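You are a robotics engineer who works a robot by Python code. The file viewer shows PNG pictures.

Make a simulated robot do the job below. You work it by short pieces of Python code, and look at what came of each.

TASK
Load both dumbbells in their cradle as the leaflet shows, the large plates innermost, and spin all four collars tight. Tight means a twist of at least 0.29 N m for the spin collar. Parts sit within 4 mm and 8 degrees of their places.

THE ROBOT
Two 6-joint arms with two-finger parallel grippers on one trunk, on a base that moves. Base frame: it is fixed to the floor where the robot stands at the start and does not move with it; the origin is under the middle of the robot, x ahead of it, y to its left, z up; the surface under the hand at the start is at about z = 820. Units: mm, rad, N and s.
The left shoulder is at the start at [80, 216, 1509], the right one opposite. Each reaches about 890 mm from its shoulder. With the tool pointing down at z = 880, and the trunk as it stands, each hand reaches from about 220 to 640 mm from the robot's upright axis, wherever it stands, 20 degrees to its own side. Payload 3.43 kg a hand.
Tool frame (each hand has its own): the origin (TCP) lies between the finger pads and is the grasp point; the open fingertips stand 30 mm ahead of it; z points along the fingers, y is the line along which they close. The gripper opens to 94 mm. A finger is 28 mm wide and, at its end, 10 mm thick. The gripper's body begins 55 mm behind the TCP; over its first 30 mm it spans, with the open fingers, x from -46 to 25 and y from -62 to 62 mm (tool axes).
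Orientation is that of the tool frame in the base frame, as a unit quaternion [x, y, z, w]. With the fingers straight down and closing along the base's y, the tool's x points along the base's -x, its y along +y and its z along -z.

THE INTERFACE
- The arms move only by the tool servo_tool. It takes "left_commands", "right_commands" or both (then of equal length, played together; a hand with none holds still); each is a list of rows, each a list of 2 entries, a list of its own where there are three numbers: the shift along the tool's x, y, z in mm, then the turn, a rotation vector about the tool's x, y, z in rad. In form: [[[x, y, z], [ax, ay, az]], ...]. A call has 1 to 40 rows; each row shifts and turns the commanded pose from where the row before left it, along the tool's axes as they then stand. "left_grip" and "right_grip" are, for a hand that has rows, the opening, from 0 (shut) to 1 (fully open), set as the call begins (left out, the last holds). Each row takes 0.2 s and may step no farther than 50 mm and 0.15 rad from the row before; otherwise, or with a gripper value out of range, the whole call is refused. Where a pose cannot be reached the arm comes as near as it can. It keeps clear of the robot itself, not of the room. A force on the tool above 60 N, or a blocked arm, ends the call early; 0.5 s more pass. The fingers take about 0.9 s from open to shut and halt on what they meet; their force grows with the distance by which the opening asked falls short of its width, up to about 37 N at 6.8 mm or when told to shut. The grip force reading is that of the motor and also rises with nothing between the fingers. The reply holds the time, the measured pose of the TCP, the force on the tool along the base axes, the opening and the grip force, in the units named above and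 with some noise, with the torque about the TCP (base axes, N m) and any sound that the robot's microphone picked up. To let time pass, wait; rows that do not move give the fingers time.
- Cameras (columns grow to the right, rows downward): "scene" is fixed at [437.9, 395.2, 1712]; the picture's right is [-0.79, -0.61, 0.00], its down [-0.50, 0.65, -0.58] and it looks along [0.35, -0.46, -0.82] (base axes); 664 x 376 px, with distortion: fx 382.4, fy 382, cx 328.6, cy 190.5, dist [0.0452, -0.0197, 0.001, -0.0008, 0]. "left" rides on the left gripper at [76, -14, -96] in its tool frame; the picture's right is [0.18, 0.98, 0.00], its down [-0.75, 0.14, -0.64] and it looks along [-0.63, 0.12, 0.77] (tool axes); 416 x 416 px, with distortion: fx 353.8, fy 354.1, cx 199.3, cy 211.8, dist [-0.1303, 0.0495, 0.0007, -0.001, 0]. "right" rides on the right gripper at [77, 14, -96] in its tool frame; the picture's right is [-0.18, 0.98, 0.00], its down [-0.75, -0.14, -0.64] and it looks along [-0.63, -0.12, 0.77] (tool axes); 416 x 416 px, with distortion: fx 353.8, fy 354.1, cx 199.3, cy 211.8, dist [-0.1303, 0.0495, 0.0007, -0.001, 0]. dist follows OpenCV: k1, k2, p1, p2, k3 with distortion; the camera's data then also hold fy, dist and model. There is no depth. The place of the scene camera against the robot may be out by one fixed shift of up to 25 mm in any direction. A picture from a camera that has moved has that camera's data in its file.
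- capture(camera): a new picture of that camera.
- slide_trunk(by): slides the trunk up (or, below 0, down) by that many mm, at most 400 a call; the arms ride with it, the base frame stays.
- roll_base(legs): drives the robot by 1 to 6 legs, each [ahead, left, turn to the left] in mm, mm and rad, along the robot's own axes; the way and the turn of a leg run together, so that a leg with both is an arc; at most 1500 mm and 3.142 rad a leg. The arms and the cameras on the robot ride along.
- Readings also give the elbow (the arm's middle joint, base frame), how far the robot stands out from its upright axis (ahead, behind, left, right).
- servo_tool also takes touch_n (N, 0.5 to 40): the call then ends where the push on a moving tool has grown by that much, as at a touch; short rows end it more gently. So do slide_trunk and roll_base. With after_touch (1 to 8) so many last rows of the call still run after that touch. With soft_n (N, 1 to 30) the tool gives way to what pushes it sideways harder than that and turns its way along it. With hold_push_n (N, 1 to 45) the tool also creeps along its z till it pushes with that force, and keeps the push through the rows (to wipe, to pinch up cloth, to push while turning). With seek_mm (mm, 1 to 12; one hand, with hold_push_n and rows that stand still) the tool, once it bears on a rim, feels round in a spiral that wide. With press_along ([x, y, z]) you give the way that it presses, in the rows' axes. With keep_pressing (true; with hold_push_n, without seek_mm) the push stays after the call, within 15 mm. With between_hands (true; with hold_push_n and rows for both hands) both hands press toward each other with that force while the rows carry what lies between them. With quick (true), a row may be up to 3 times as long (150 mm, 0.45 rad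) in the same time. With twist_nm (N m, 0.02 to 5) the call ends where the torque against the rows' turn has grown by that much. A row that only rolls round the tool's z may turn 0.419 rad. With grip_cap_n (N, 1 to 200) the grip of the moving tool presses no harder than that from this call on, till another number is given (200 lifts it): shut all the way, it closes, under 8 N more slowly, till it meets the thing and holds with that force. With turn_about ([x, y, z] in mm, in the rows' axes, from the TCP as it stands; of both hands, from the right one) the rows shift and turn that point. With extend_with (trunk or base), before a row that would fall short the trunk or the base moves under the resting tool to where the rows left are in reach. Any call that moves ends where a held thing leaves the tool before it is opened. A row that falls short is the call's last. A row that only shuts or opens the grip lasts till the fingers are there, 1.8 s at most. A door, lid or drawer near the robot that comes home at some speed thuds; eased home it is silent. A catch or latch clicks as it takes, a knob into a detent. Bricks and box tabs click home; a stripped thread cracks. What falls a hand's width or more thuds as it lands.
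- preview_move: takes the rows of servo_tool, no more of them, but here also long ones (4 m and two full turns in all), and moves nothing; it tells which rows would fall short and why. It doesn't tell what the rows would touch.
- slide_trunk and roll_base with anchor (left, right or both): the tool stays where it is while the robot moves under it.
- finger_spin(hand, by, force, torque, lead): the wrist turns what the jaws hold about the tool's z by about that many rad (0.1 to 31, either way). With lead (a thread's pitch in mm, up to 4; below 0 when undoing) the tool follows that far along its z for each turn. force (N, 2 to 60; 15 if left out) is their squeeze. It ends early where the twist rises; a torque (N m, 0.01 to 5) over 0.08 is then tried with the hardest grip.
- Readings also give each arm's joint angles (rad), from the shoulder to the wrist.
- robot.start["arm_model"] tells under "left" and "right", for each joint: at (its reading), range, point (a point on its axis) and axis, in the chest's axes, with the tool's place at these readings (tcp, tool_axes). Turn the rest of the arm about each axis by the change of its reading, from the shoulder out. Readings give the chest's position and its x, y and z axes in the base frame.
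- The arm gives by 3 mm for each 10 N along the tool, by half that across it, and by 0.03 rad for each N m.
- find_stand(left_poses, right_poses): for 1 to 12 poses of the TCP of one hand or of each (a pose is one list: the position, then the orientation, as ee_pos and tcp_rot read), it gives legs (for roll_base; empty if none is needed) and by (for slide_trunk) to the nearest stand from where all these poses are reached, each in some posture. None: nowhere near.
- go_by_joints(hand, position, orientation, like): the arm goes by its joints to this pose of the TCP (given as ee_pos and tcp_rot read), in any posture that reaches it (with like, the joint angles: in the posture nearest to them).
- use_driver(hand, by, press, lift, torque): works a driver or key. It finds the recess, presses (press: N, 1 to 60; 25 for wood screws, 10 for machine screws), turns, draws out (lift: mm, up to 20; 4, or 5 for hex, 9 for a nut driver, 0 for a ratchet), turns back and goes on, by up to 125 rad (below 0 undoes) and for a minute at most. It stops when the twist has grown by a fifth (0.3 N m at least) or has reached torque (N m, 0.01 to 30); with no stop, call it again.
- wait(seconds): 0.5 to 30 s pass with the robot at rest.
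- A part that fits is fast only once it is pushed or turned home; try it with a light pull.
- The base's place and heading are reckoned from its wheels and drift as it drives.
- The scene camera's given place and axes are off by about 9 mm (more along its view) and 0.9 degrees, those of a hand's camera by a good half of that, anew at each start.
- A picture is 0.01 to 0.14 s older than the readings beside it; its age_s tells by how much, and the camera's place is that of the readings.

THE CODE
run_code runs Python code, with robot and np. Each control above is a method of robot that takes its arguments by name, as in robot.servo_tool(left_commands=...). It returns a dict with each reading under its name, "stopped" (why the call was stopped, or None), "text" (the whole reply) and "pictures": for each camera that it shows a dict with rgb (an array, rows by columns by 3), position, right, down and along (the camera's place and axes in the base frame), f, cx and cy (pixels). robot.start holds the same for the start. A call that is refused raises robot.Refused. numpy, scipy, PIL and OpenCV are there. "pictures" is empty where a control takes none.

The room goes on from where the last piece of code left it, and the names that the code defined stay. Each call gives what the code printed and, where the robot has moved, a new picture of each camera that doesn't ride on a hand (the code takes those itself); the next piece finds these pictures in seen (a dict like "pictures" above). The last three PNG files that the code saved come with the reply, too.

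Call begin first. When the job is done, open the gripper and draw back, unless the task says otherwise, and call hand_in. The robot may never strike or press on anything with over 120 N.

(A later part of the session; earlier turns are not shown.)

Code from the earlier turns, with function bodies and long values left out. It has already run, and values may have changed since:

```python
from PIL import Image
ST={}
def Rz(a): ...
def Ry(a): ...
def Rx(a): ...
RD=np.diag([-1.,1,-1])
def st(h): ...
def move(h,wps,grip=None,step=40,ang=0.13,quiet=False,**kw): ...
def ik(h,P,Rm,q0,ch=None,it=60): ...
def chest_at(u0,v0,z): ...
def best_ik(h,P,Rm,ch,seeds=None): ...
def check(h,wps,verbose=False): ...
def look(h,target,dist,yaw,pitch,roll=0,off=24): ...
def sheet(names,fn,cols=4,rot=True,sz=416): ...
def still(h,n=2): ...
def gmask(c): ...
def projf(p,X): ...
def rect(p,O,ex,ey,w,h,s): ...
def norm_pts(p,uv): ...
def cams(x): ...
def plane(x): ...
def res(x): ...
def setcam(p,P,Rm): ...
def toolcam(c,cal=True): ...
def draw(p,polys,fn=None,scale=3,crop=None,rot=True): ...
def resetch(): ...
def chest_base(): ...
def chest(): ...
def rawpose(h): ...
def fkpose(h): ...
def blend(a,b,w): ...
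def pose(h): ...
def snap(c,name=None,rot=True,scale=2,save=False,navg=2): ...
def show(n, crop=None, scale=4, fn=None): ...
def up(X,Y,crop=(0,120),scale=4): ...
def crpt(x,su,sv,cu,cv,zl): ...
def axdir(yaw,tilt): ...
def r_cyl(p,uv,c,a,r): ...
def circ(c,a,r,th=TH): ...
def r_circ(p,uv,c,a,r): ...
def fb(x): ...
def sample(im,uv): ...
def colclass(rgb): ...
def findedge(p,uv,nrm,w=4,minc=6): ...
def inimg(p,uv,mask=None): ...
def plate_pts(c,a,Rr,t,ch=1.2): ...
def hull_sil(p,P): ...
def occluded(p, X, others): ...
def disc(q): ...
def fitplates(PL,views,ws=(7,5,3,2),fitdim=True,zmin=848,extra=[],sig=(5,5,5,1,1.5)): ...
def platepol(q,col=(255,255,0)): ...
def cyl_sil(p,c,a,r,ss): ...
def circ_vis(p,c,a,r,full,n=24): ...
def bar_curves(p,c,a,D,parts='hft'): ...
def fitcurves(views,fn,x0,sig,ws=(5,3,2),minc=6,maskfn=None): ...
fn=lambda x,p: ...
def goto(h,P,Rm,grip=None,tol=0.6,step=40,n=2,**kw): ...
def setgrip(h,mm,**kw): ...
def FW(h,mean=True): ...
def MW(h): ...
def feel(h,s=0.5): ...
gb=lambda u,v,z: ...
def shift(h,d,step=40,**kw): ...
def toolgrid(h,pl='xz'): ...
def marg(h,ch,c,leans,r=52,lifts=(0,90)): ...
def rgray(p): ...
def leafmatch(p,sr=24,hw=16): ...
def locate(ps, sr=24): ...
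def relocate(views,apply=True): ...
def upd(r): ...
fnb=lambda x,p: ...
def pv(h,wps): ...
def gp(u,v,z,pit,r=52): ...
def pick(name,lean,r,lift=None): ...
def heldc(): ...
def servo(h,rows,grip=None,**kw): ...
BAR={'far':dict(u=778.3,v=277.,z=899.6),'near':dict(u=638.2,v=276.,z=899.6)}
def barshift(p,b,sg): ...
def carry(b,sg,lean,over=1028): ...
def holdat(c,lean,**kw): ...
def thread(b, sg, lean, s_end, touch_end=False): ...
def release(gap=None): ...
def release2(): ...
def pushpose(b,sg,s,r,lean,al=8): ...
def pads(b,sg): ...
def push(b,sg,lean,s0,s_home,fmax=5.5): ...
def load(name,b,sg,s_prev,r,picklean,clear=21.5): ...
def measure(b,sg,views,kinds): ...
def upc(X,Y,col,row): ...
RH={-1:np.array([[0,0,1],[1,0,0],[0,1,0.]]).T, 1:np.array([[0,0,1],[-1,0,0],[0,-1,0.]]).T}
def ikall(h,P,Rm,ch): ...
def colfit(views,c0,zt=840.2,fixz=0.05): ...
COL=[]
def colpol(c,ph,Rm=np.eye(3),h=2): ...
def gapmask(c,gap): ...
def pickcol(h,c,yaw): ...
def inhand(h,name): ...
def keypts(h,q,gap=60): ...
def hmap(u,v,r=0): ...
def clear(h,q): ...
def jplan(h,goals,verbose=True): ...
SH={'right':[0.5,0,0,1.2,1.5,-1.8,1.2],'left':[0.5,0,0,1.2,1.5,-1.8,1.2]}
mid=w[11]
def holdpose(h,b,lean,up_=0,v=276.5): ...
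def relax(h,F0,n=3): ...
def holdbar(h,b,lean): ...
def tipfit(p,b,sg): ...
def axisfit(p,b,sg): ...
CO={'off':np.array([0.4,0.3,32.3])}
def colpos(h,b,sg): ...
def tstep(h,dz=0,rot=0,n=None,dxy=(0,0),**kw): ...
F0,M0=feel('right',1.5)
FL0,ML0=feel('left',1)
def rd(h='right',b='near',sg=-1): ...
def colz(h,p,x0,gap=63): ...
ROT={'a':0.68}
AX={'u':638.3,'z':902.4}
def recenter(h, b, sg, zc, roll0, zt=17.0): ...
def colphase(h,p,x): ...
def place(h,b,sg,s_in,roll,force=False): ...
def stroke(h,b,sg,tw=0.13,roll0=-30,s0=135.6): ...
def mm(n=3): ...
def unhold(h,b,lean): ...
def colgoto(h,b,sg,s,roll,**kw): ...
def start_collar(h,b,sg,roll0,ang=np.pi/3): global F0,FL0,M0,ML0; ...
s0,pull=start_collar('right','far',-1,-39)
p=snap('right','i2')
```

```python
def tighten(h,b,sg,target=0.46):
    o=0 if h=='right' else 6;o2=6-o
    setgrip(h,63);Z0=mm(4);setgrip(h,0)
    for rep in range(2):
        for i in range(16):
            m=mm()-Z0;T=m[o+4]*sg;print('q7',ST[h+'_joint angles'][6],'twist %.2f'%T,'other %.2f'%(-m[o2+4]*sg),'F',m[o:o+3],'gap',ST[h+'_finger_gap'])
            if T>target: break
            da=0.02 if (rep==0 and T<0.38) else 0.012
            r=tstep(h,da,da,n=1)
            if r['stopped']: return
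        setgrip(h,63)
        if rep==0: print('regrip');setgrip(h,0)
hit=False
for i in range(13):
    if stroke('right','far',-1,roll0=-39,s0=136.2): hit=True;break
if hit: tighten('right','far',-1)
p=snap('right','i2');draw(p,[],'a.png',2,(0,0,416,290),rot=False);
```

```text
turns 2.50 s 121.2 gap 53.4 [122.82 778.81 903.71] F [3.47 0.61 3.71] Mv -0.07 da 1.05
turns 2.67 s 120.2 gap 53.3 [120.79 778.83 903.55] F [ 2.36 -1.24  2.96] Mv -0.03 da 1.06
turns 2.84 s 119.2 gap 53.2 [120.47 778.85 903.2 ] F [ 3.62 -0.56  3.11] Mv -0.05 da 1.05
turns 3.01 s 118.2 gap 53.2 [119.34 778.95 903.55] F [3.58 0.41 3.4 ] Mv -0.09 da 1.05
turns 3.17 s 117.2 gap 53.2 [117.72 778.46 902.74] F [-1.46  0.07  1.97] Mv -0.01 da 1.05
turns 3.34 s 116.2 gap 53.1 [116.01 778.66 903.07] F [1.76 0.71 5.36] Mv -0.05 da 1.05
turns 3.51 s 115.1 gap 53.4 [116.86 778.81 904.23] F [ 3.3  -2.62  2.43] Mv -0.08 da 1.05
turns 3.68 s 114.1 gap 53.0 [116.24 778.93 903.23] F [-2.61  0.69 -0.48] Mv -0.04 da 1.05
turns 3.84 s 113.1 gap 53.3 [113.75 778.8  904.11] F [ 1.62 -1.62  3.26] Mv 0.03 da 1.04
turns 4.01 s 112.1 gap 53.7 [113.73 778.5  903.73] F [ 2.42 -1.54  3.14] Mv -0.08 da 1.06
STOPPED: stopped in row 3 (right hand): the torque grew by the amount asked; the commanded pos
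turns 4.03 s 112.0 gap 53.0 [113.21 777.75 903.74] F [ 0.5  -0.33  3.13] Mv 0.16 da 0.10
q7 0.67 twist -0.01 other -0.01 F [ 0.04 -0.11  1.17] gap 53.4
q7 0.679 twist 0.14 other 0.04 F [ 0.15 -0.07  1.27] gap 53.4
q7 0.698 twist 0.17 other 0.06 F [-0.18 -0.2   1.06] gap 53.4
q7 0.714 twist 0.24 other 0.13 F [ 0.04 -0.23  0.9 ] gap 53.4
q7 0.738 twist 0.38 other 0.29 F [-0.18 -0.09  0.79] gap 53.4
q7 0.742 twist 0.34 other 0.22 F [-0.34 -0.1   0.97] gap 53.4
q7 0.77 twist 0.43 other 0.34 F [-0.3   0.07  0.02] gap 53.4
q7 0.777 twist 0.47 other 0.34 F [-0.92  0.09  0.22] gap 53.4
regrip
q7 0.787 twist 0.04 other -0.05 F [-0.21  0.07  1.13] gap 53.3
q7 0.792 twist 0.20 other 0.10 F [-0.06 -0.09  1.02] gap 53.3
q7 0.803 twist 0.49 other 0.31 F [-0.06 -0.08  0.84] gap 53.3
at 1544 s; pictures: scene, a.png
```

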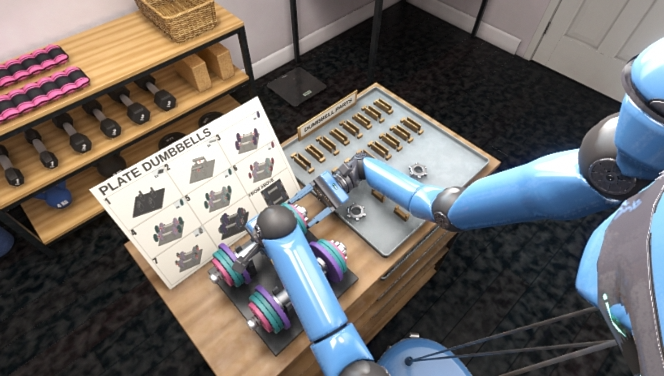

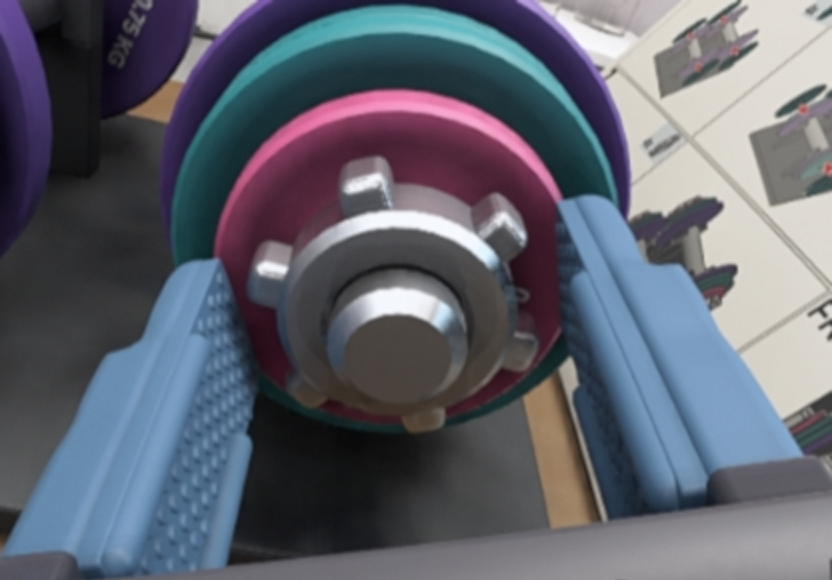

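```python
tstep('right',-22,n=3);move('right',[((778,108,915),RH[-1]),((778,80,935),RH[-1]),((690,50,950),RH[-1])],quiet=True,step=20)
unhold('left','far',25);move('left',[((730,340,1035),Ry(-27)@Rz(-75)@RD),((700,400,1040),Rz(-10)@Ry(-35)@RD)],quiet=True)
w,cl=jplan('right',[(mid[0]+[20,0,65],mid[1],None),((690,-100,1020),Rz(14)@Ry(-38)@RD,None)],False);t=pv('right',w);print(cl,t)
assert cl>15 and t.startswith('every')
move('right',w)
def drive(u,v,hd):
    c,C=chest();h0=np.arctan2(C[1,0],C[0,0]);d=Rz(np.degrees(h0)).T@np.array([u-c[0],v-c[1],0]);dh=np.radians(hd)-h0
    legs=[]
    if abs(dh)>0.01:
        legs.append([0,0,float(dh)]);d=Rz(hd).T@np.array([u-c[0],v-c[1],0])
    legs.append([float(d[0]),float(d[1]),0]);r=robot.roll_base(legs=legs);resetch();upd(r);print('drive',r['stopped'],chest()[0],[k for k in r if k not in robot.start and 'joints' not in k])
drive(225,-50,0);st('left');st('right')
```

```text
42.88832645510695 every row is in reach
right at [ 689.99 -100.62 1021.04] err [-0.01 -0.62  1.04] deg [ 0.24  0.03 -0.23] F [0.1, -0.1, 0.3] gap 63.3
drive None [ 224.12  -52.53 1362.34] []
left pos [ 771.48   55.54 1038.43] z [ 0.52 -0.23 -0.82] y [0.41 0.91 0.  ] F [0.2, -0.5, -0.3] M [0.0, -0.02, 0.02] gap 45.7 gf 0.2 q [-0.162, 0.206, 0.0, 2.126, 0.145, -1.74, -0.182] t 1563.1
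right pos [ 639.89 -426.08 1019.09] z [ 0.61 -0.01 -0.79] y [ 0.01  1.   -0.  ] F [-0.4, 0.0, -0.3] M [0.0, -0.01, 0.03] gap 63.3 gf 0.1 q [0.639, -0.096, 0.0, 2.396, 0.379, -1.726, -0.466] t 1563.1
at 1563 s; pictures: scene
```

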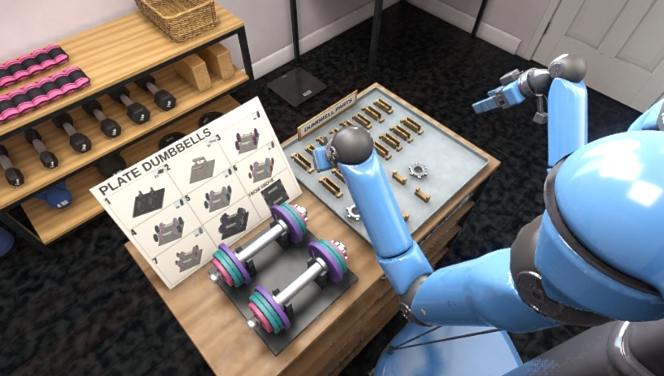

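```python
def findcol(h,c0,yaw):
    ps=[]
    for P,Rm in((np.array([c0[0]-35,c0[1],925]),Rz(yaw-50)@Ry(-12)@RD),(np.array([c0[0]-10,c0[1],900]),Rz(yaw)@RD)):
        if len(ps)==0: P,Rm=look(h,(c0[0],c0[1],838),205,yaw-50,12,0)
        m=check(h,[(P,Rm)]);assert m>0.02,m
        move(h,[(P,Rm)],grip=68/94,quiet=True);upd(robot.wait(seconds=0.5));p=snap(h);p['mask']=gapmask(h,68);ps.append(p)
    x,ph,info=colfit(ps,c0,840.6);print(x,ph,info)
    Image.fromarray(np.hstack([draw(p,colpol(x[:3],ph),None,2,(0,0,416,296)) for p in ps])).save('a.png');return x,ph
move('left',[((720,-120,985),Rz(-20)@Ry(-22)@RD)],quiet=True)
x,ph=findcol('left',COL[1][0],16.3)
```

```text
[ 687.35 -228.21  840.19   20.78   13.89] 16.891457848646848 (229, 0.41)
at 1569 s; pictures: scene, a.png
```

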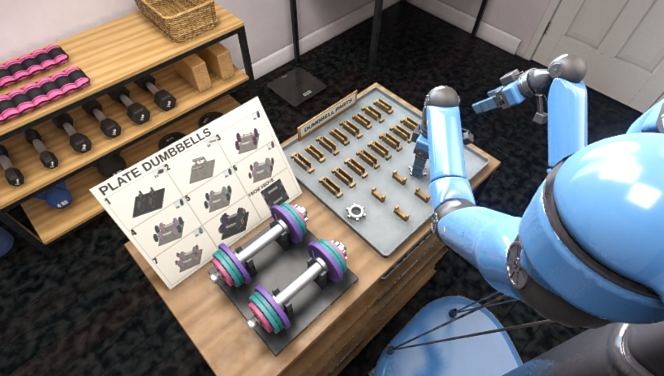

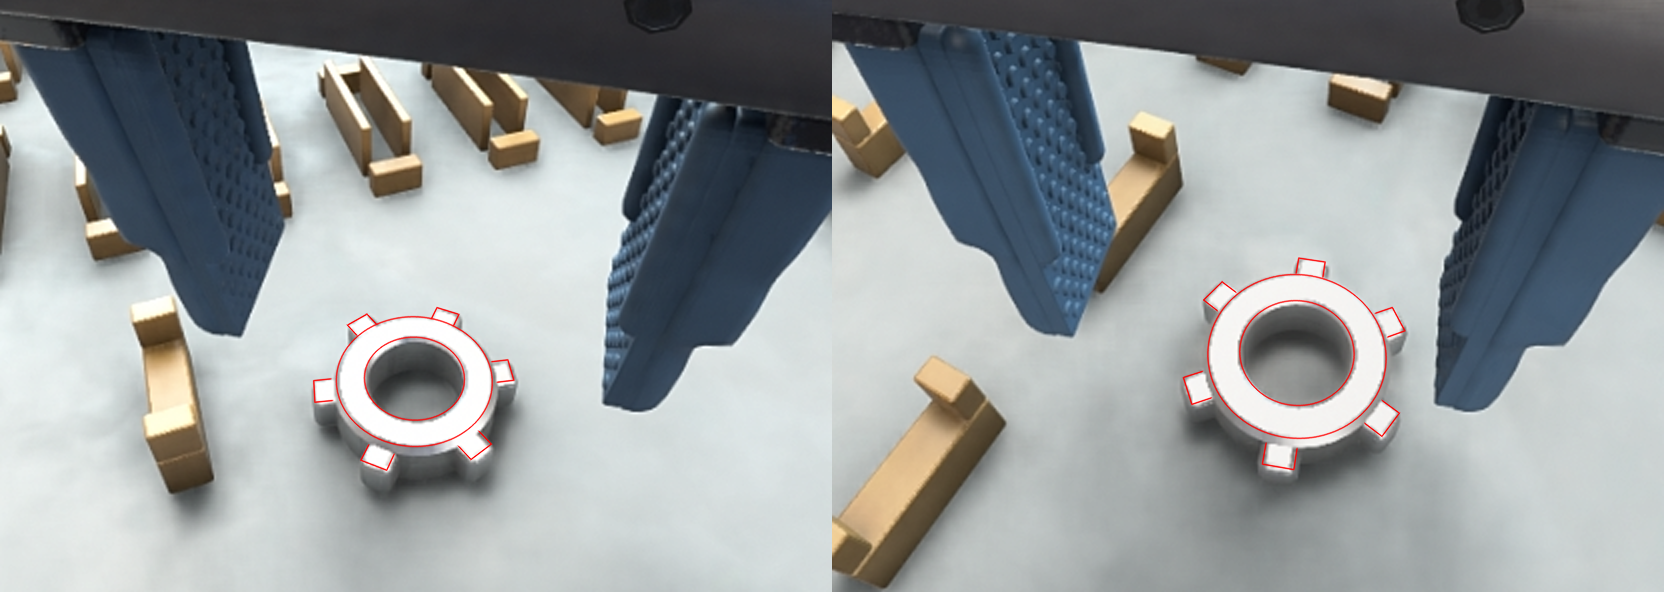

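```python
pickcol('left',x,ph);ih=inhand('left','ih')
def travelpose():
    c,_=chest()
    for h,dv in(('left',200),('right',-200)):
        P=(700,c[1]+dv,1035);w=[(P,Ry(-38)@RD)]
        if pose(h)[0][2]<950: w=[(pose(h)[0]+[20,0,50],Rz(0)@Ry(-25)@RD),((720,c[1]+dv*0.2,1020),Ry(-35)@RD)]+w
        m=check(h,w);assert m>0.02,(h,m);move(h,w,quiet=True)
travelpose();drive(225,390,0);st('left');st('right')
```

```text
down (array([-0.15, -0.02, -0.1 ]), array([ 0.  ,  0.  , -0.01])) [ 687.2 -228.5  857.9]
down (array([0.18, 0.14, 0.01]), array([-0.01, -0.02, -0.02])) [ 686.36 -227.82  857.35]
grip 53.2 [-0.33  0.24  0.48] [0.02 0.01 0.02] [ 686.69 -227.9   857.28] collar top in tool [-0.54 -0.53 17.08]
(array([-0.33,  0.29, -1.51]), array([ 0.04, -0.  , -0.04])) 53.2
in hand [-0.24  0.14 16.45] (126, 0.53)
drive None [ 226.25  386.13 1362.94] []
left pos [ 703.86  583.31 1034.38] z [ 0.62 -0.   -0.79] y [0.01 1.   0.  ] F [-0.6, -0.1, -1.3] M [0.0, 0.04, 0.01] gap 53.2 gf 36.5 q [-0.051, -0.051, 0.0, 2.4, -0.03, -1.684, 0.033] t 1588.2
right pos [ 700.51  182.75 1033.55] z [ 0.61 -0.   -0.79] y [0.01 1.   0.  ] F [0.0, -1.1, -0.2] M [0.01, 0.0, 0.02] gap 63.3 gf 0.1 q [-0.059, -0.047, 0.0, 2.402, -0.035, -1.695, 0.04] t 1588.2
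at 1588 s; pictures: scene, ih.png
```

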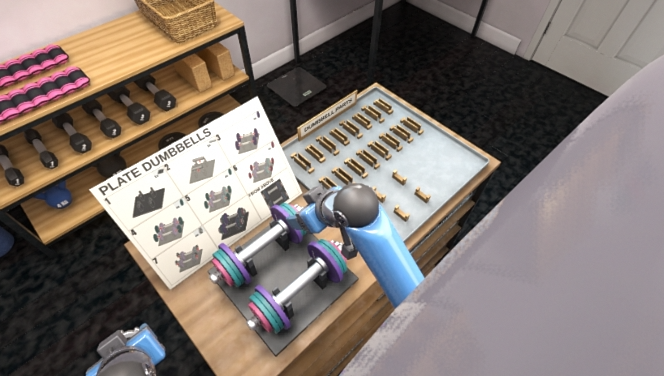

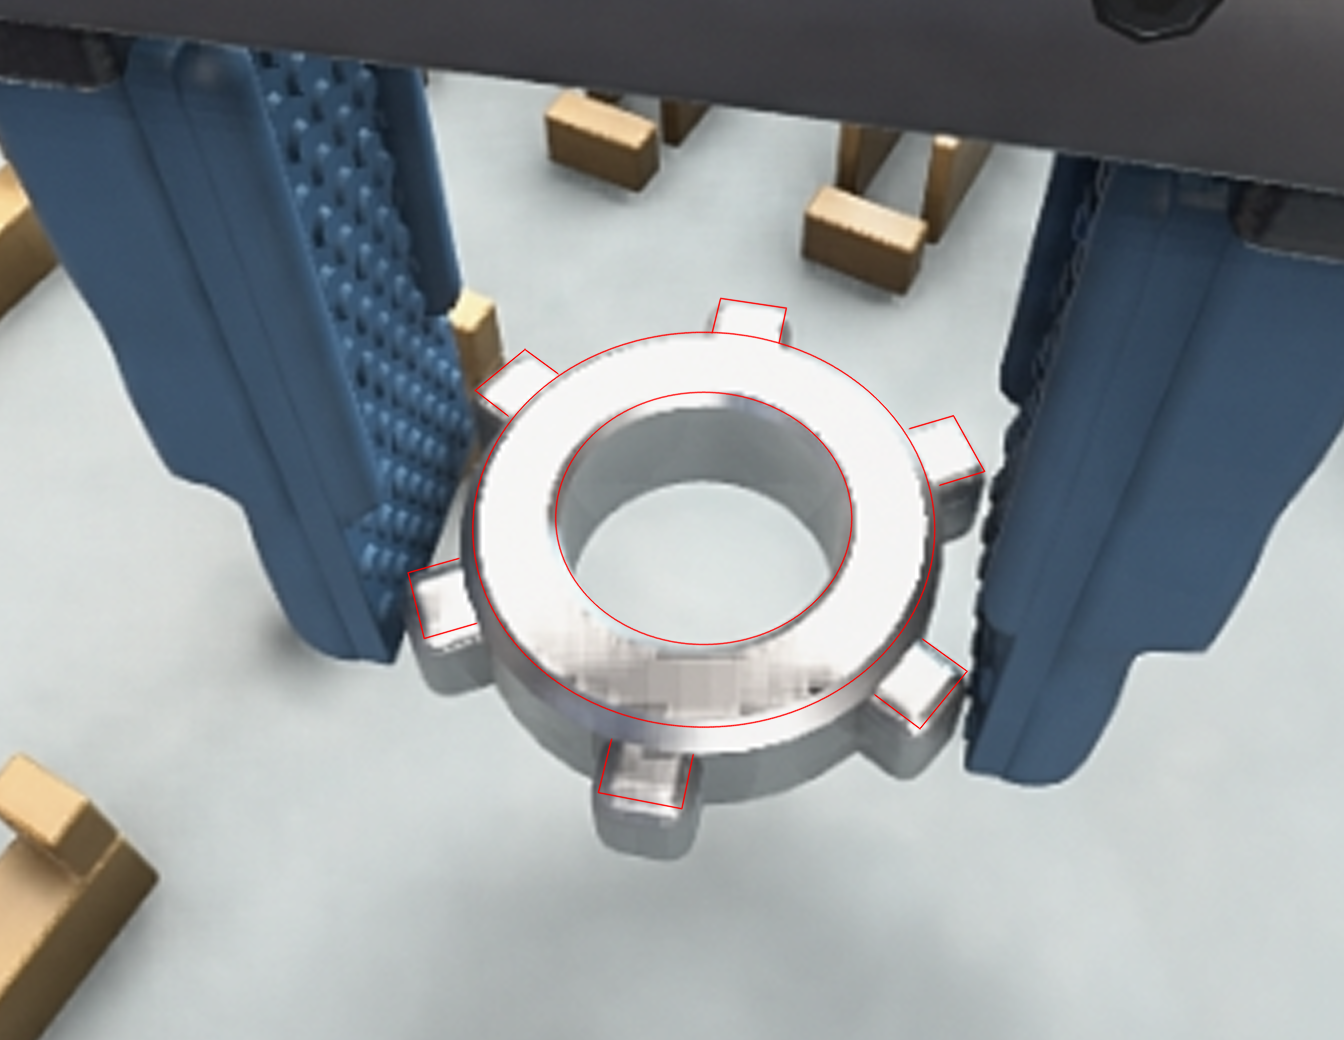

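```python
setgrip('right',94)
RV2=[('right',v) for v in[((900,250,930),290,0,38,0),((900,200,930),290,-20,38,0),((910,320,930),290,20,38,0),((900,280,930),290,35,40,0)]]
ps=relocate(RV2);print(chest())
for u in(638,778):
    print([ik('left',(u,277+s,z),RH[1],SH['left']) for s,z in((215,930),(180,902),(143,902))])
w,cl=jplan('left',[((778,500,940),RH[1],SH['left'])]);print(cl,pv('left',w))
```

```text
[ 764.76  270.55 1036.32] (array([-0.5 , -5.48,  0.17, -0.38]), [101], np.float64(1.5015982519749282))
   [ 779.95  265.57 1036.32] (array([-0.49, -4.91,  0.15, -0.33]), [81], np.float64(0.5100039353402797))
   [ 775.89  293.06 1036.32] (array([-0.42, -5.86,  0.83, -0.33]), [89], np.float64(0.5413021454208634))
   [ 774.46  217.18 1031.53] (array([-0.62, -5.92, -0.37, -0.23]), [109], np.float64(0.16959351726551278))
locate [-0.07 -5.62 -0.16 -0.3 ] [101, 81, 89, 109] 0.9507402027503292
(array([ 225.54,  389.3 , 1362.01]), array([[ 1.,  0.,  0.],
       [-0.,  1., -0.],
       [-0.,  0.,  1.]]))
[(array([ 0.27, -0.01,  0.  ,  1.48,  1.54, -1.84,  1.46]), np.float64(0.0020214215233678445), np.float64(0.16668739309896097)), (array([ 0.17, -0.01,  0.  ,  1.39,  1.54, -1.74,  1.37]), np.float64(0.0026871368201434286), np.float64(0.26865434583879066)), (array([ 0.06, -0.02,  0.  ,  1.4 ,  1.56, -1.63,  1.38]), np.float64(0.011902413259832807), np.float64(0.3763528472593687))]
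[(array([ 0.2 ,  0.43,  0.  ,  0.88,  1.52, -1.76,  1.31]), np.float64(0.0025045224857202816), np.float64(0.24980418501235602)), (array([ 0.12,  0.46,  0.  ,  0.73,  1.53, -1.68,  1.19]), np.float64(0.01256762774084762), np.float64(0.3241321799690189)), (array([ 0.05,  0.45,  0.  ,  0.75,  1.56, -1.61,  1.2 ]), np.float64(0.020567156123195672), np.float64(0.3962010144624084))]
[[ 715.2   572.59 1005.12  218.45   -0.03   -0.01    2.29    0.09   -1.69    0.13]
 [ 724.48  556.77  979.62  134.34   -0.01    0.02    2.17    0.21   -1.7     0.23]
 [ 731.14  541.94  957.65  119.07    0.01    0.06    2.06    0.33   -1.7     0.34]
 [ 735.83  528.28  939.59  107.77    0.03    0.09    1.95    0.45   -1.71    0.44]
 [ 739.16  516.    925.62   99.52    0.05    0.13    1.83    0.57   -1.72    0.54]
 [ 741.77  505.35  915.81   46.13    0.07    0.17    1.72    0.69   -1.73    0.64]
 [ 744.26  496.6   910.07   33.89    0.09    0.2     1.61    0.81   -1.73    0.74]
 [ 747.13  490.04  908.16   33.77    0.11    0.24    1.5     0.93   -1.74    0.84]
 [ 750.82  485.97  909.71   39.28    0.13    0.27    1.38    1.05   -1.75    0.94]
 [ 755.64  484.69  914.26   49.83    0.15    0.31    1.27    1.17   -1.75    1.04]
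 [ 761.77  486.46  921.24   64.62    0.17    0.35    1.16    1.29   -1.76    1.14]
 [ 769.26  491.51  930.04   82.7     0.19    0.38    1.04    1.4    -1.77    1.24]
 [ 778.    500.    940.    103.      0.21    0.42    0.93    1.52   -1.77    1.34]]
33.77004378630852 every row is in reach
at 1596 s; pictures: scene
```

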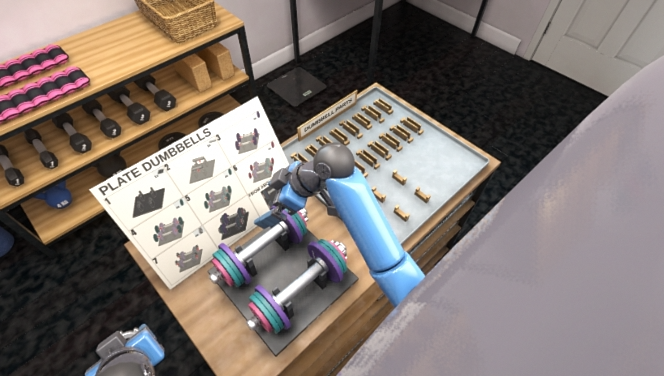

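```python
move('left',w)
w=[(np.array([735,250,1030.]),Ry(-27)@Rz(75)@RD),holdpose('right','far',25,95),holdpose('right','far',25,0)]
print(check('right',w),pv('right',w));assert check('right',w)>0.005
move('right',w[:1],quiet=True);holdbar('right','far',25)
move('left',[((778,470,915),RH[1])],quiet=True);goto('left',(778,460,902.4),RH[1],step=5,touch_n=3);print(feel('left'))
p=snap('left','ih');p['mask']=gapmask('left',53.3);print(axisfit(p,'far',1));CO['off']=np.array([-0.3,-0.1,33.0]);print(colpos('left','far',1));draw(p,[],'a.png',2,(0,0,416,290),rot=False);
```

```text
left at [777.91 498.29 939.77] err [-0.09 -1.71 -0.23] deg [0.01 0.13 0.13] F [0.4, 0.0, -1.7] gap 53.2
0.1017106933450207 every row is in reach
hold gap 27.9 (array([ 2.49, -2.18,  0.17]), array([-0.01,  0.01,  0.06]))
relaxed [-0.99  1.29  0.42] [-0.02  0.03  0.02]
(array([ 0.31,  0.2 , -1.14]), array([ 0.06, -0.04,  0.02]))
(array([777.98, 902.62]), (74, 0.45))
[149.91 778.81 903.02]
at 1619 s; pictures: scene, a.png
```

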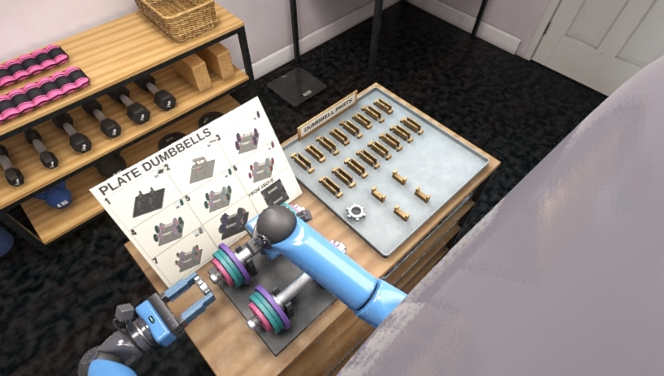

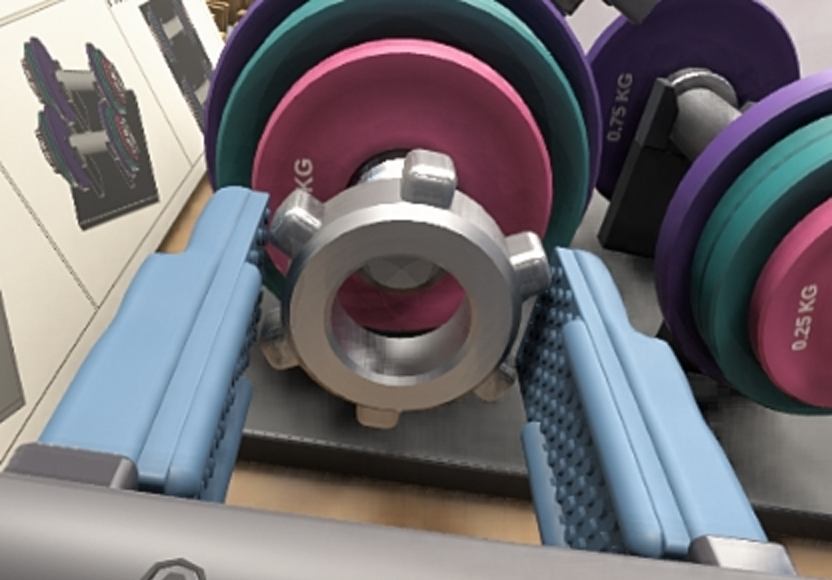

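```python
def start_collar(h,b,sg,roll0,ang=np.pi/3):
    global F0,M0,FL0,ML0
    o='left' if h=='right' else 'right'
    r=colgoto(h,b,sg,143,roll0,step=4,touch_n=4,tol=0.45);assert not r['stopped']
    F0,M0=feel(h,1.5);ML0=MW(o);rd(h,b,sg)
    for i in range(9):
        r=tstep(h,1.5,n=1);F,M=rd(h,b,sg)
        if F[1]*sg>2.2: break
    s0=colpos(h,b,sg)[0]
    r=tstep(h,ang/2/np.pi*6,ang,n=int(ang/0.1),twist_nm=0.15);F,M=rd(h,b,sg);ROT['a']=ang
    d=max(0,F[1]*sg)*0.4+1.6
    tstep(h,-d);F,M=rd(h,b,sg);tstep(h,1.5);rd(h,b,sg)
    return s0,-F[1]*sg
def stroke(h,b,sg,tw=0.13,roll0=-30,s0=135.6,ang=np.pi/3):
    place(h,b,sg,s0-6*ROT['a']/2/np.pi,roll0)
    setgrip(h,0);g=ST[h+'_finger_gap'];q0=ST[h+'_joint angles'][6]
    near=s0-6*(ROT['a']+ang)/2/np.pi<115.5;k=int(round(ang/(np.pi/3)))
    r=tstep(h,k,ang,n=(16 if near else 6)*k,twist_nm=tw);F,M=feel(h);F=F-F0;M=M-M0;da=ST[h+'_joint angles'][6]-q0;ROT['a']+=abs(da)
    print('turns %.2f'%(ROT['a']/2/np.pi),'s %.1f'%(s0-6*ROT['a']/2/np.pi),'gap',g,colpos(h,b,sg),'F',F,'Mv %.2f'%M[1],'da %.2f'%da)
    if r['stopped']: return True
    setgrip(h,63);tstep(h,0,-ang,n=4*k);return False
AX.update(u=778.1,z=903.0)
s0,pull=start_collar('left','far',1,-60,2*np.pi/3);print(s0,pull);p=snap('left','ih');draw(p,[],'a.png',2,(0,0,416,290),rot=False);
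```

```text
[142.33 777.37 902.88] F [ 0.    0.15 -0.21] M [-0.03  0.05  0.01] other M [-0.    0.01  0.07] q7 2.238 gap 53.2
[141.55 778.18 902.42] F [ 0.05 -0.09 -0.14] M [-0.02  0.04  0.04] other M [ 0.01 -0.04  0.05] q7 2.234 gap 53.2
[140.35 776.93 902.8 ] F [ 0.39  0.2  -0.06] M [-0.    0.01 -0.03] other M [ 0.02 -0.03  0.05] q7 2.238 gap 53.2
[138.26 777.62 902.68] F [-0.3   0.25  0.3 ] M [-0.03  0.01  0.01] other M [0.04 0.03 0.02] q7 2.236 gap 53.2
[136.78 777.44 902.92] F [0.2  0.42 0.4 ] M [0.01 0.02 0.02] other M [0.  0.  0.1] q7 2.238 gap 53.2
[135.8  777.76 902.16] F [1.22 1.71 2.25] M [-0.1  -0.01  0.01] other M [0.04 0.04 0.14] q7 2.239 gap 53.2
[135.84 777.96 902.57] F [1.6  4.62 2.97] M [-0.04  0.02  0.  ] other M [0.02 0.01 0.11] q7 2.239 gap 53.2
[133.54 777.99 902.49] F [0.22 4.81 3.94] M [ 0.1   0.1  -0.04] other M [ 0.03 -0.01  0.21] q7 0.155 gap 53.2
[134.18 778.13 902.55] F [-0.7  -2.62  4.34] M [0.04 0.1  0.02] other M [-0.01 -0.    0.1 ] q7 0.154 gap 53.2
[134.25 778.77 903.18] F [-0.84  0.09  4.4 ] M [0.09 0.04 0.01] other M [-0.02  0.02  0.11] q7 0.154 gap 53.2
135.84023916291466 2.6198764217779638
at 1638 s; pictures: scene, a.png
```

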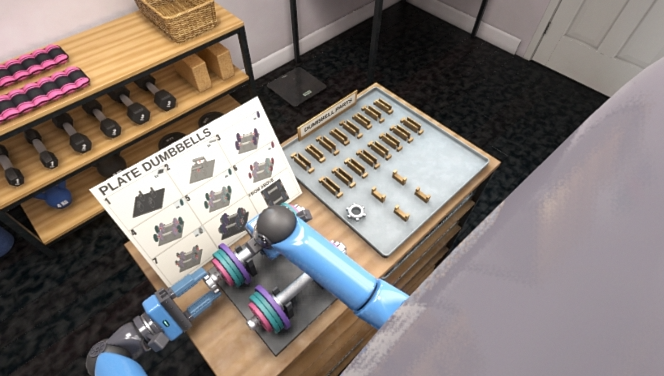

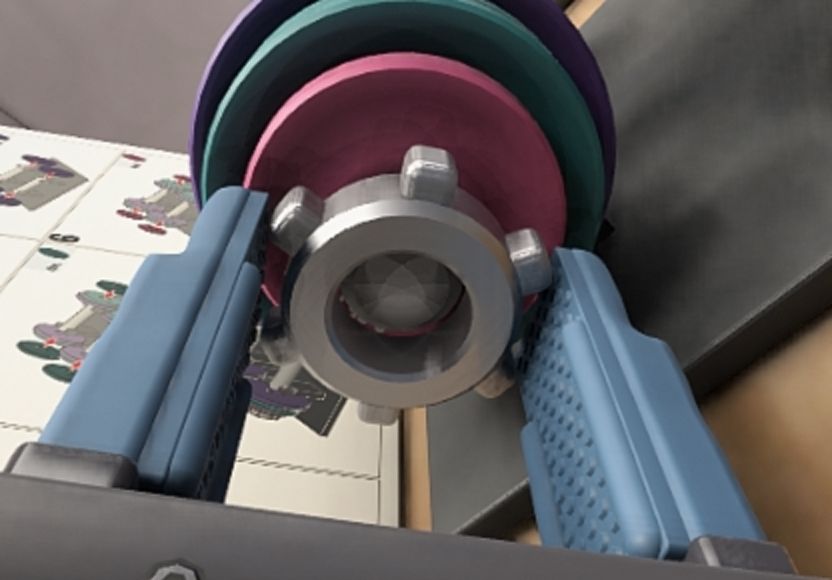

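```python
AX.update(u=778.2,z=903.0);A2=2*np.pi/3
setgrip('left',63);tstep('left',0,-A2,n=8);snap('left','i1')
hit=False
for i in range(13):
    if stroke('left','far',1,roll0=-60,s0=136.0,ang=A2): hit=True;break
if hit and ROT['a']/2/np.pi>3.8: tighten('left','far',1)
snap('left','i2');sheet(['i1','i2'],'a.png',2,rot=False,sz=700)
```

```text
turns 0.67 s 132.0 gap 53.3 [132.27 778.66 902.21] F [1.13 1.56 4.04] Mv -0.01 da -2.09
turns 1.00 s 130.0 gap 53.2 [131.06 778.41 903.19] F [2.17 1.76 3.06] Mv 0.06 da -2.11
turns 1.34 s 128.0 gap 53.3 [128.47 778.27 903.33] F [0.49 0.09 3.04] Mv 0.02 da -2.10
turns 1.67 s 126.0 gap 53.2 [125.69 778.53 903.02] F [-0.96  3.04  3.83] Mv 0.05 da -2.10
turns 2.00 s 124.0 gap 53.2 [122.68 778.98 903.26] F [ 0.96 -0.31  3.09] Mv -0.00 da -2.09
turns 2.34 s 122.0 gap 53.5 [121.1  778.66 903.26] F [-2.48  1.5   3.09] Mv 0.06 da -2.09
turns 2.67 s 120.0 gap 53.1 [119.77 778.5  902.78] F [-0.6   1.61  1.86] Mv 0.01 da -2.10
turns 3.00 s 118.0 gap 53.4 [118.68 778.55 903.65] F [-1.25 -0.3   3.02] Mv 0.03 da -2.09
turns 3.34 s 116.0 gap 53.3 [115.59 777.75 903.  ] F [-0.13  0.27  2.01] Mv 0.07 da -2.10
turns 3.67 s 114.0 gap 53.3 [113.78 778.05 903.41] F [0.59 3.51 1.36] Mv 0.08 da -2.09
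turns 4.00 s 112.0 gap 53.2 [112.12 778.86 903.15] F [-2.65  1.9   3.67] Mv 0.08 da -2.10
STOPPED: stopped in row 3 (left hand): the torque grew by the amount asked; the commanded pose
turns 4.02 s 111.9 gap 53.4 [111.61 778.34 902.06] F [-1.85  0.1   2.92] Mv 0.05 da -0.10
q7 2.142 twist 0.04 other 0.03 F [1.07 1.91 1.67] gap 53.1
q7 2.129 twist 0.20 other 0.13 F [0.99 1.92 1.69] gap 53.1
q7 2.107 twist 0.17 other 0.04 F [0.88 1.69 2.88] gap 53.1
q7 2.094 twist 0.29 other 0.16 F [1.57 1.94 0.04] gap 53.1
q7 2.077 twist 0.30 other 0.18 F [-0.29  0.04  0.28] gap 53.1
q7 2.053 twist 0.40 other 0.26 F [-2.96  1.72 -0.09] gap 53.1
q7 2.035 twist 0.35 other 0.24 F [-0.56  0.13  0.93] gap 53.1
q7 2.016 twist 0.22 other 0.02 F [-2.31  1.77  1.81] gap 53.1
q7 2.0 twist 0.47 other 0.25 F [-3.01  1.82  2.13] gap 53.1
regrip
q7 1.99 twist -0.01 other -0.15 F [-2.21  1.86  1.3 ] gap 53.5
q7 1.983 twist 0.22 other 0.08 F [-0.7   0.08  1.07] gap 53.5
q7 1.976 twist 0.22 other 0.01 F [-2.82  1.9   1.71] gap 53.5
q7 1.965 twist 0.41 other 0.21 F [-3.01  1.89  2.55] gap 53.5
q7 1.953 twist 0.38 other 0.13 F [-2.96  1.87  1.66] gap 53.5
q7 1.943 twist 0.41 other 0.23 F [-3.16  1.87  2.85] gap 53.5
q7 1.929 twist 0.39 other 0.22 F [-2.69  1.52  1.72] gap 53.5
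q7 1.916 twist 0.37 other 0.24 F [-2.41  1.95  1.94] gap 53.5
q7 1.902 twist 0.42 other 0.32 F [-0.59  0.17  1.35] gap 53.5
q7 1.892 twist 0.35 other 0.28 F [0.4  0.01 1.16] gap 53.5
q7 1.878 twist 0.32 other 0.21 F [-0.33  0.18  1.18] gap 53.5
q7 1.868 twist 0.27 other 0.20 F [-0.79  1.02  1.14] gap 53.5
q7 1.852 twist 0.43 other 0.31 F [-1.9   1.56  1.82] gap 53.5
q7 1.845 twist 0.39 other 0.39 F [-0.21  0.64  1.02] gap 53.5
q7 1.831 twist 0.64 other 0.63 F [-0.28  0.4   1.04] gap 53.5
at 1788 s; pictures: scene, a.png
```

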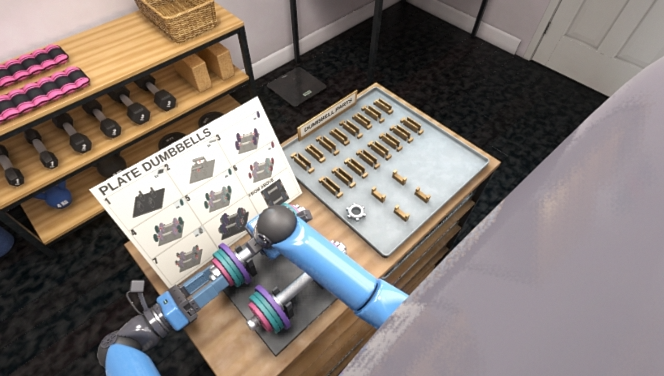

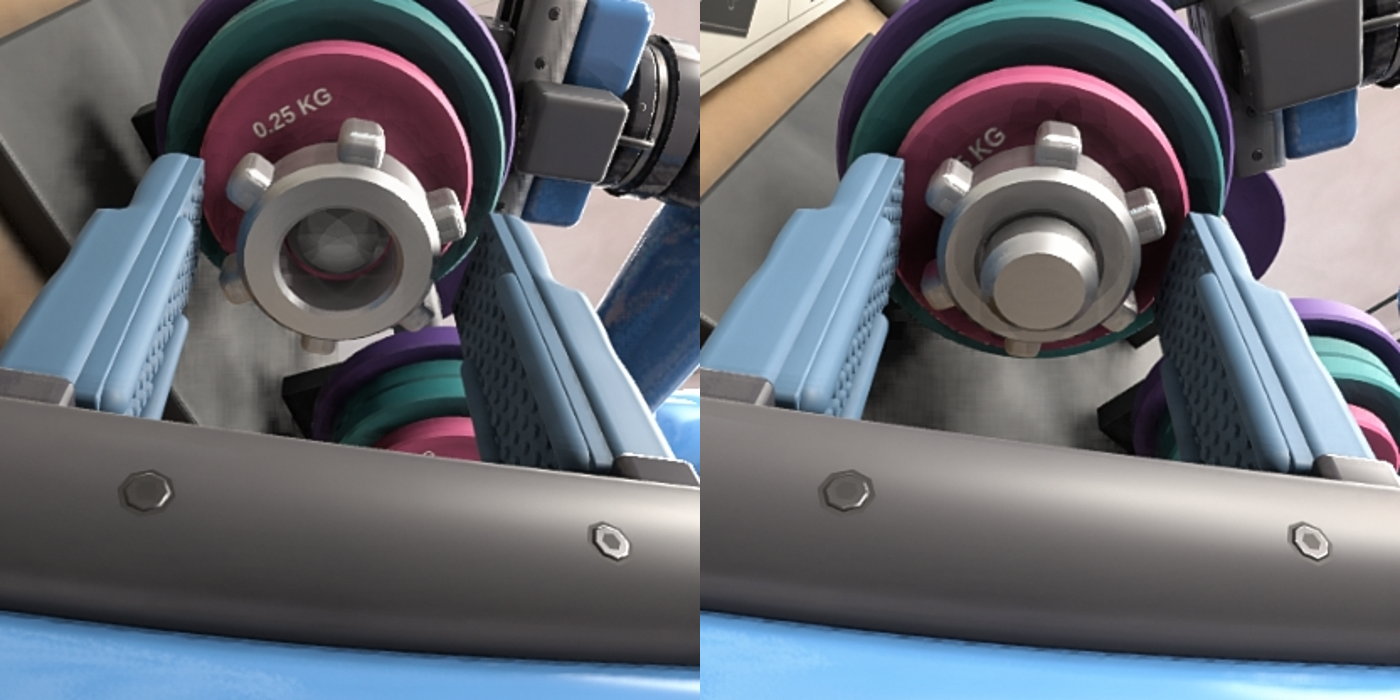

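```python
print(ST['text'][-400:])
def retest(h,b,sg,target=0.46,back=1.0):
    o=0 if h=='right' else 6;o2=6-o
    tstep(h,-back);Z0=mm(4);setgrip(h,0)
    for i in range(7):
        A=np.array([mm(1)-Z0 for k in range(5)]);m=A.mean(0);T=m[o+4]*sg
        print('q7',ST[h+'_joint angles'][6],'twist %.2f'%T,A[:,o+4]*sg,'other %.2f'%(-m[o2+4]*sg),'F',m[o:o+3])
        if T>target: break
        tstep(h,0,0.008,n=1)
    setgrip(h,63)
retest('left','far',1)
```

```text
0.147, 0.0, 1.826, -0.11, -1.552, -1.325]
right_elbow: [415.8, 128.0, 1008.0]
left joints allow a turn about the tool's z of: [4.712, -1.047]
trunk travel left (down, up): [-693.0, 147.0]
robot x, y, heading: [287.8, 348.4, -0.185]
stands out: [637.0, 412.0, 328.0, 344.0]
chest position: [286.2, 344.8, 1361.3]
chest axes: [[0.9844, -0.176, -0.0001], [0.176, 0.9844, 0.0001], [0.0001, -0.0001, 1.0]]
q7 1.822 twist 0.15 [0.11 0.13 0.18 0.13 0.19] other 0.15 F [-0.52  0.11  1.26]
q7 1.826 twist 0.34 [0.29 0.35 0.32 0.38 0.34] other 0.32 F [-0.88 -0.05 -0.21]
q7 1.815 twist 0.36 [0.43 0.3  0.41 0.35 0.32] other 0.32 F [-0.65 -0.1  -0.04]
q7 1.806 twist 0.46 [0.56 0.55 0.42 0.46 0.31] other 0.42 F [-0.66  0.08 -0.04]
at 1805 s; pictures: scene
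```

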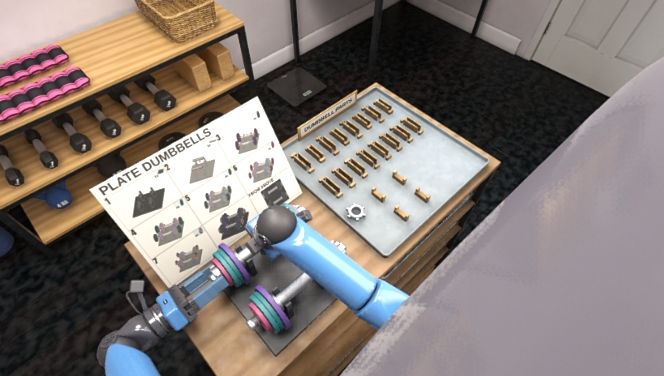

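```python
def leave_left(u):
    tstep('left',-25,n=3);move('left',[((u,475,915),RH[1]),((u,500,940),RH[1])],quiet=True,step=25)
    w,cl=jplan('left',[((700,chest()[0][1]+200,1035),Ry(-38)@RD,None)],False);t=pv('left',w);print(cl,t);assert cl>15 and t.startswith('every')
    move('left',w,quiet=True)
leave_left(778);unhold('right','far',25);move('right',[((735,250,1030.),Ry(-27)@Rz(75)@RD)],quiet=True)
travelpose();drive(225,90,0)
def findcol(h,c0,yaw,dy=-50):
    ps=[]
    for P,Rm in(look(h,(c0[0],c0[1],838),205,yaw+dy,12,0),(np.array([c0[0],c0[1]+8,900]),Rz(yaw)@RD)):
        m=check(h,[(P,Rm)]);assert m>0.02,m
        move(h,[(P,Rm)],grip=68/94,quiet=True);upd(robot.wait(seconds=0.5));p=snap(h);p['mask']=gapmask(h,68);ps.append(p)
    x,ph,info=colfit(ps,c0,840.6);print(x,ph,info)
    Image.fromarray(np.hstack([draw(p,colpol(x[:3],ph),None,2,(0,0,416,296)) for p in ps])).save('a.png');return x,ph
w=[((740,40,1025),Rz(-15)@Ry(-33)@RD)];print(check('left',w),look('left',(712.5,13.8,838),205,-16,12,0)[0]);move('left',w,quiet=True)
x,ph=findcol('left',COL[0][0],-96.1,80)
```

```text
34.5886613750813 every row is in reach
drive None [ 222.4    96.22 1360.99] []
0.2087383499448081 [685.27  10.76 924.57]
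[710.26  13.22 838.99  20.79  14.24] 23.678473450128095 (249, 0.31)
at 1830 s; pictures: scene, a.png
```

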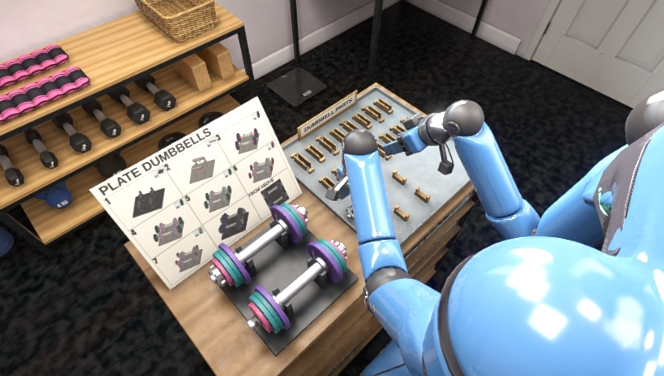

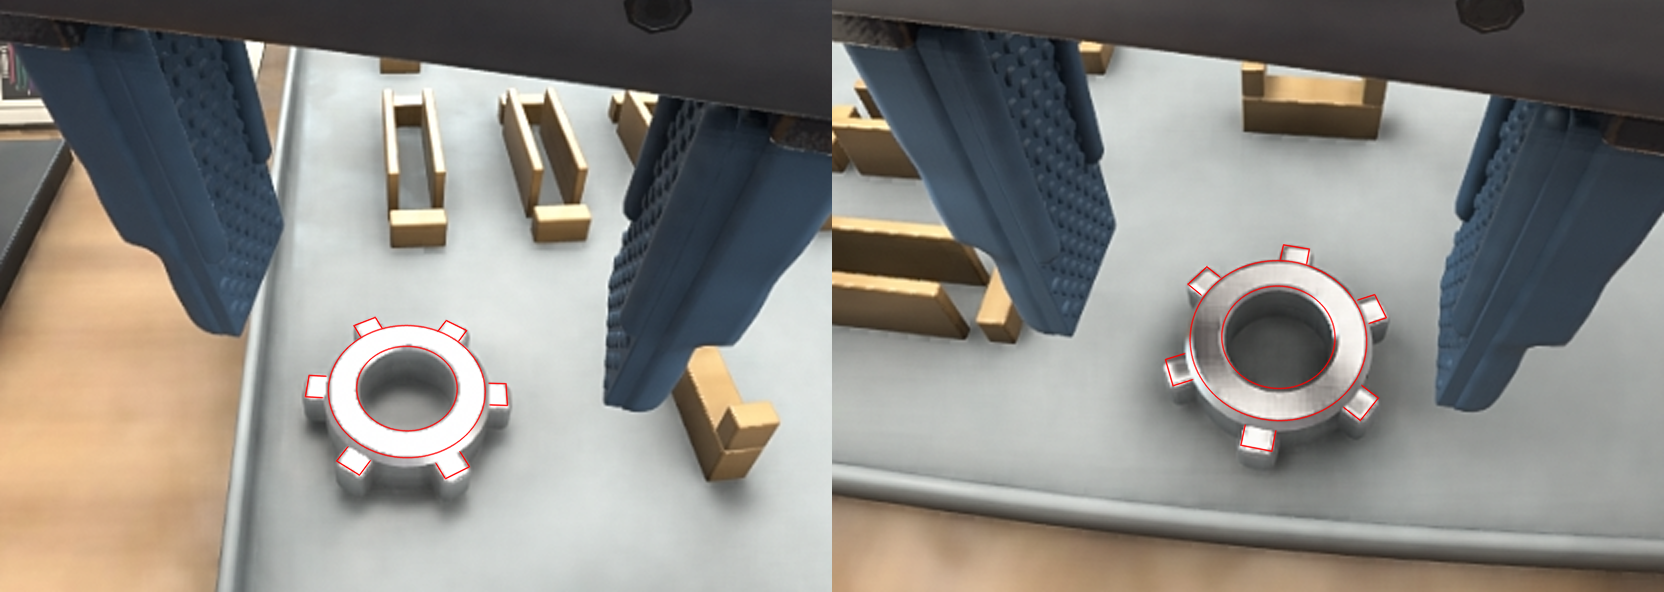

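```python
pickcol('left',x,ph-120);ih=inhand('left','ih')
w=[((720,20,965),Rz(-40)@Ry(-20)@RD),((740,40,1025),Rz(-15)@Ry(-35)@RD)];m=check('left',w);print(m);assert m>0.02
move('left',w,quiet=True);travelpose();drive(225,385,0)
setgrip('right',94);ps=relocate(RV2);print(chest())
w,cl=jplan('left',[((690,520,950),RH[1],SH['left'])],False);print(cl,pv('left',w))
```

```text
down (array([0.33, 0.63, 0.05]), array([0.02, 0.  , 0.  ])) [710.37  12.06 857.6 ]
down (array([0.17, 0.18, 0.05]), array([-0.01, -0.  , -0.02])) [710.43  12.6  856.46]
grip 53.1 [-0.66  0.14  0.71] [-0.02  0.03  0.01] [710.83  12.36 856.66] collar top in tool [ 0.8  -0.51 16.47]
(array([-0.13, -0.27, -1.42]), array([0.04, 0.03, 0.02])) 53.1
in hand [ 0.79  0.51 14.98] (123, 0.58)
0.12325899304461041
drive None [ 225.8   390.73 1362.59] []
   [ 764.76  270.55 1036.32] (array([-2.33,  0.05, -0.08, -0.32]), [101], np.float64(1.1250954285791754))
   [ 779.95  265.57 1036.32] (array([-2.04,  0.31,  0.8 , -0.28]), [74], np.float64(0.45216716610937413))
   [ 775.89  293.06 1036.32] (array([-1.95,  0.51,  1.4 , -0.32]), [89], np.float64(0.7619432371146373))
   [ 774.46  217.18 1031.53] (array([-1.59,  0.75,  0.6 , -0.25]), [108], np.float64(0.10588902327064992))
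locate [-2.25  0.57  0.92 -0.37] [101, 74, 89, 108] 0.8798432299130524
(array([ 227.08,  385.93, 1361.49]), array([[ 1.  ,  0.01,  0.  ],
       [-0.01,  1.  ,  0.  ],
       [-0.  , -0.  ,  1.  ]]))
47.88763598973571 every row is in reach
at 1856 s; pictures: scene, ih.png
```

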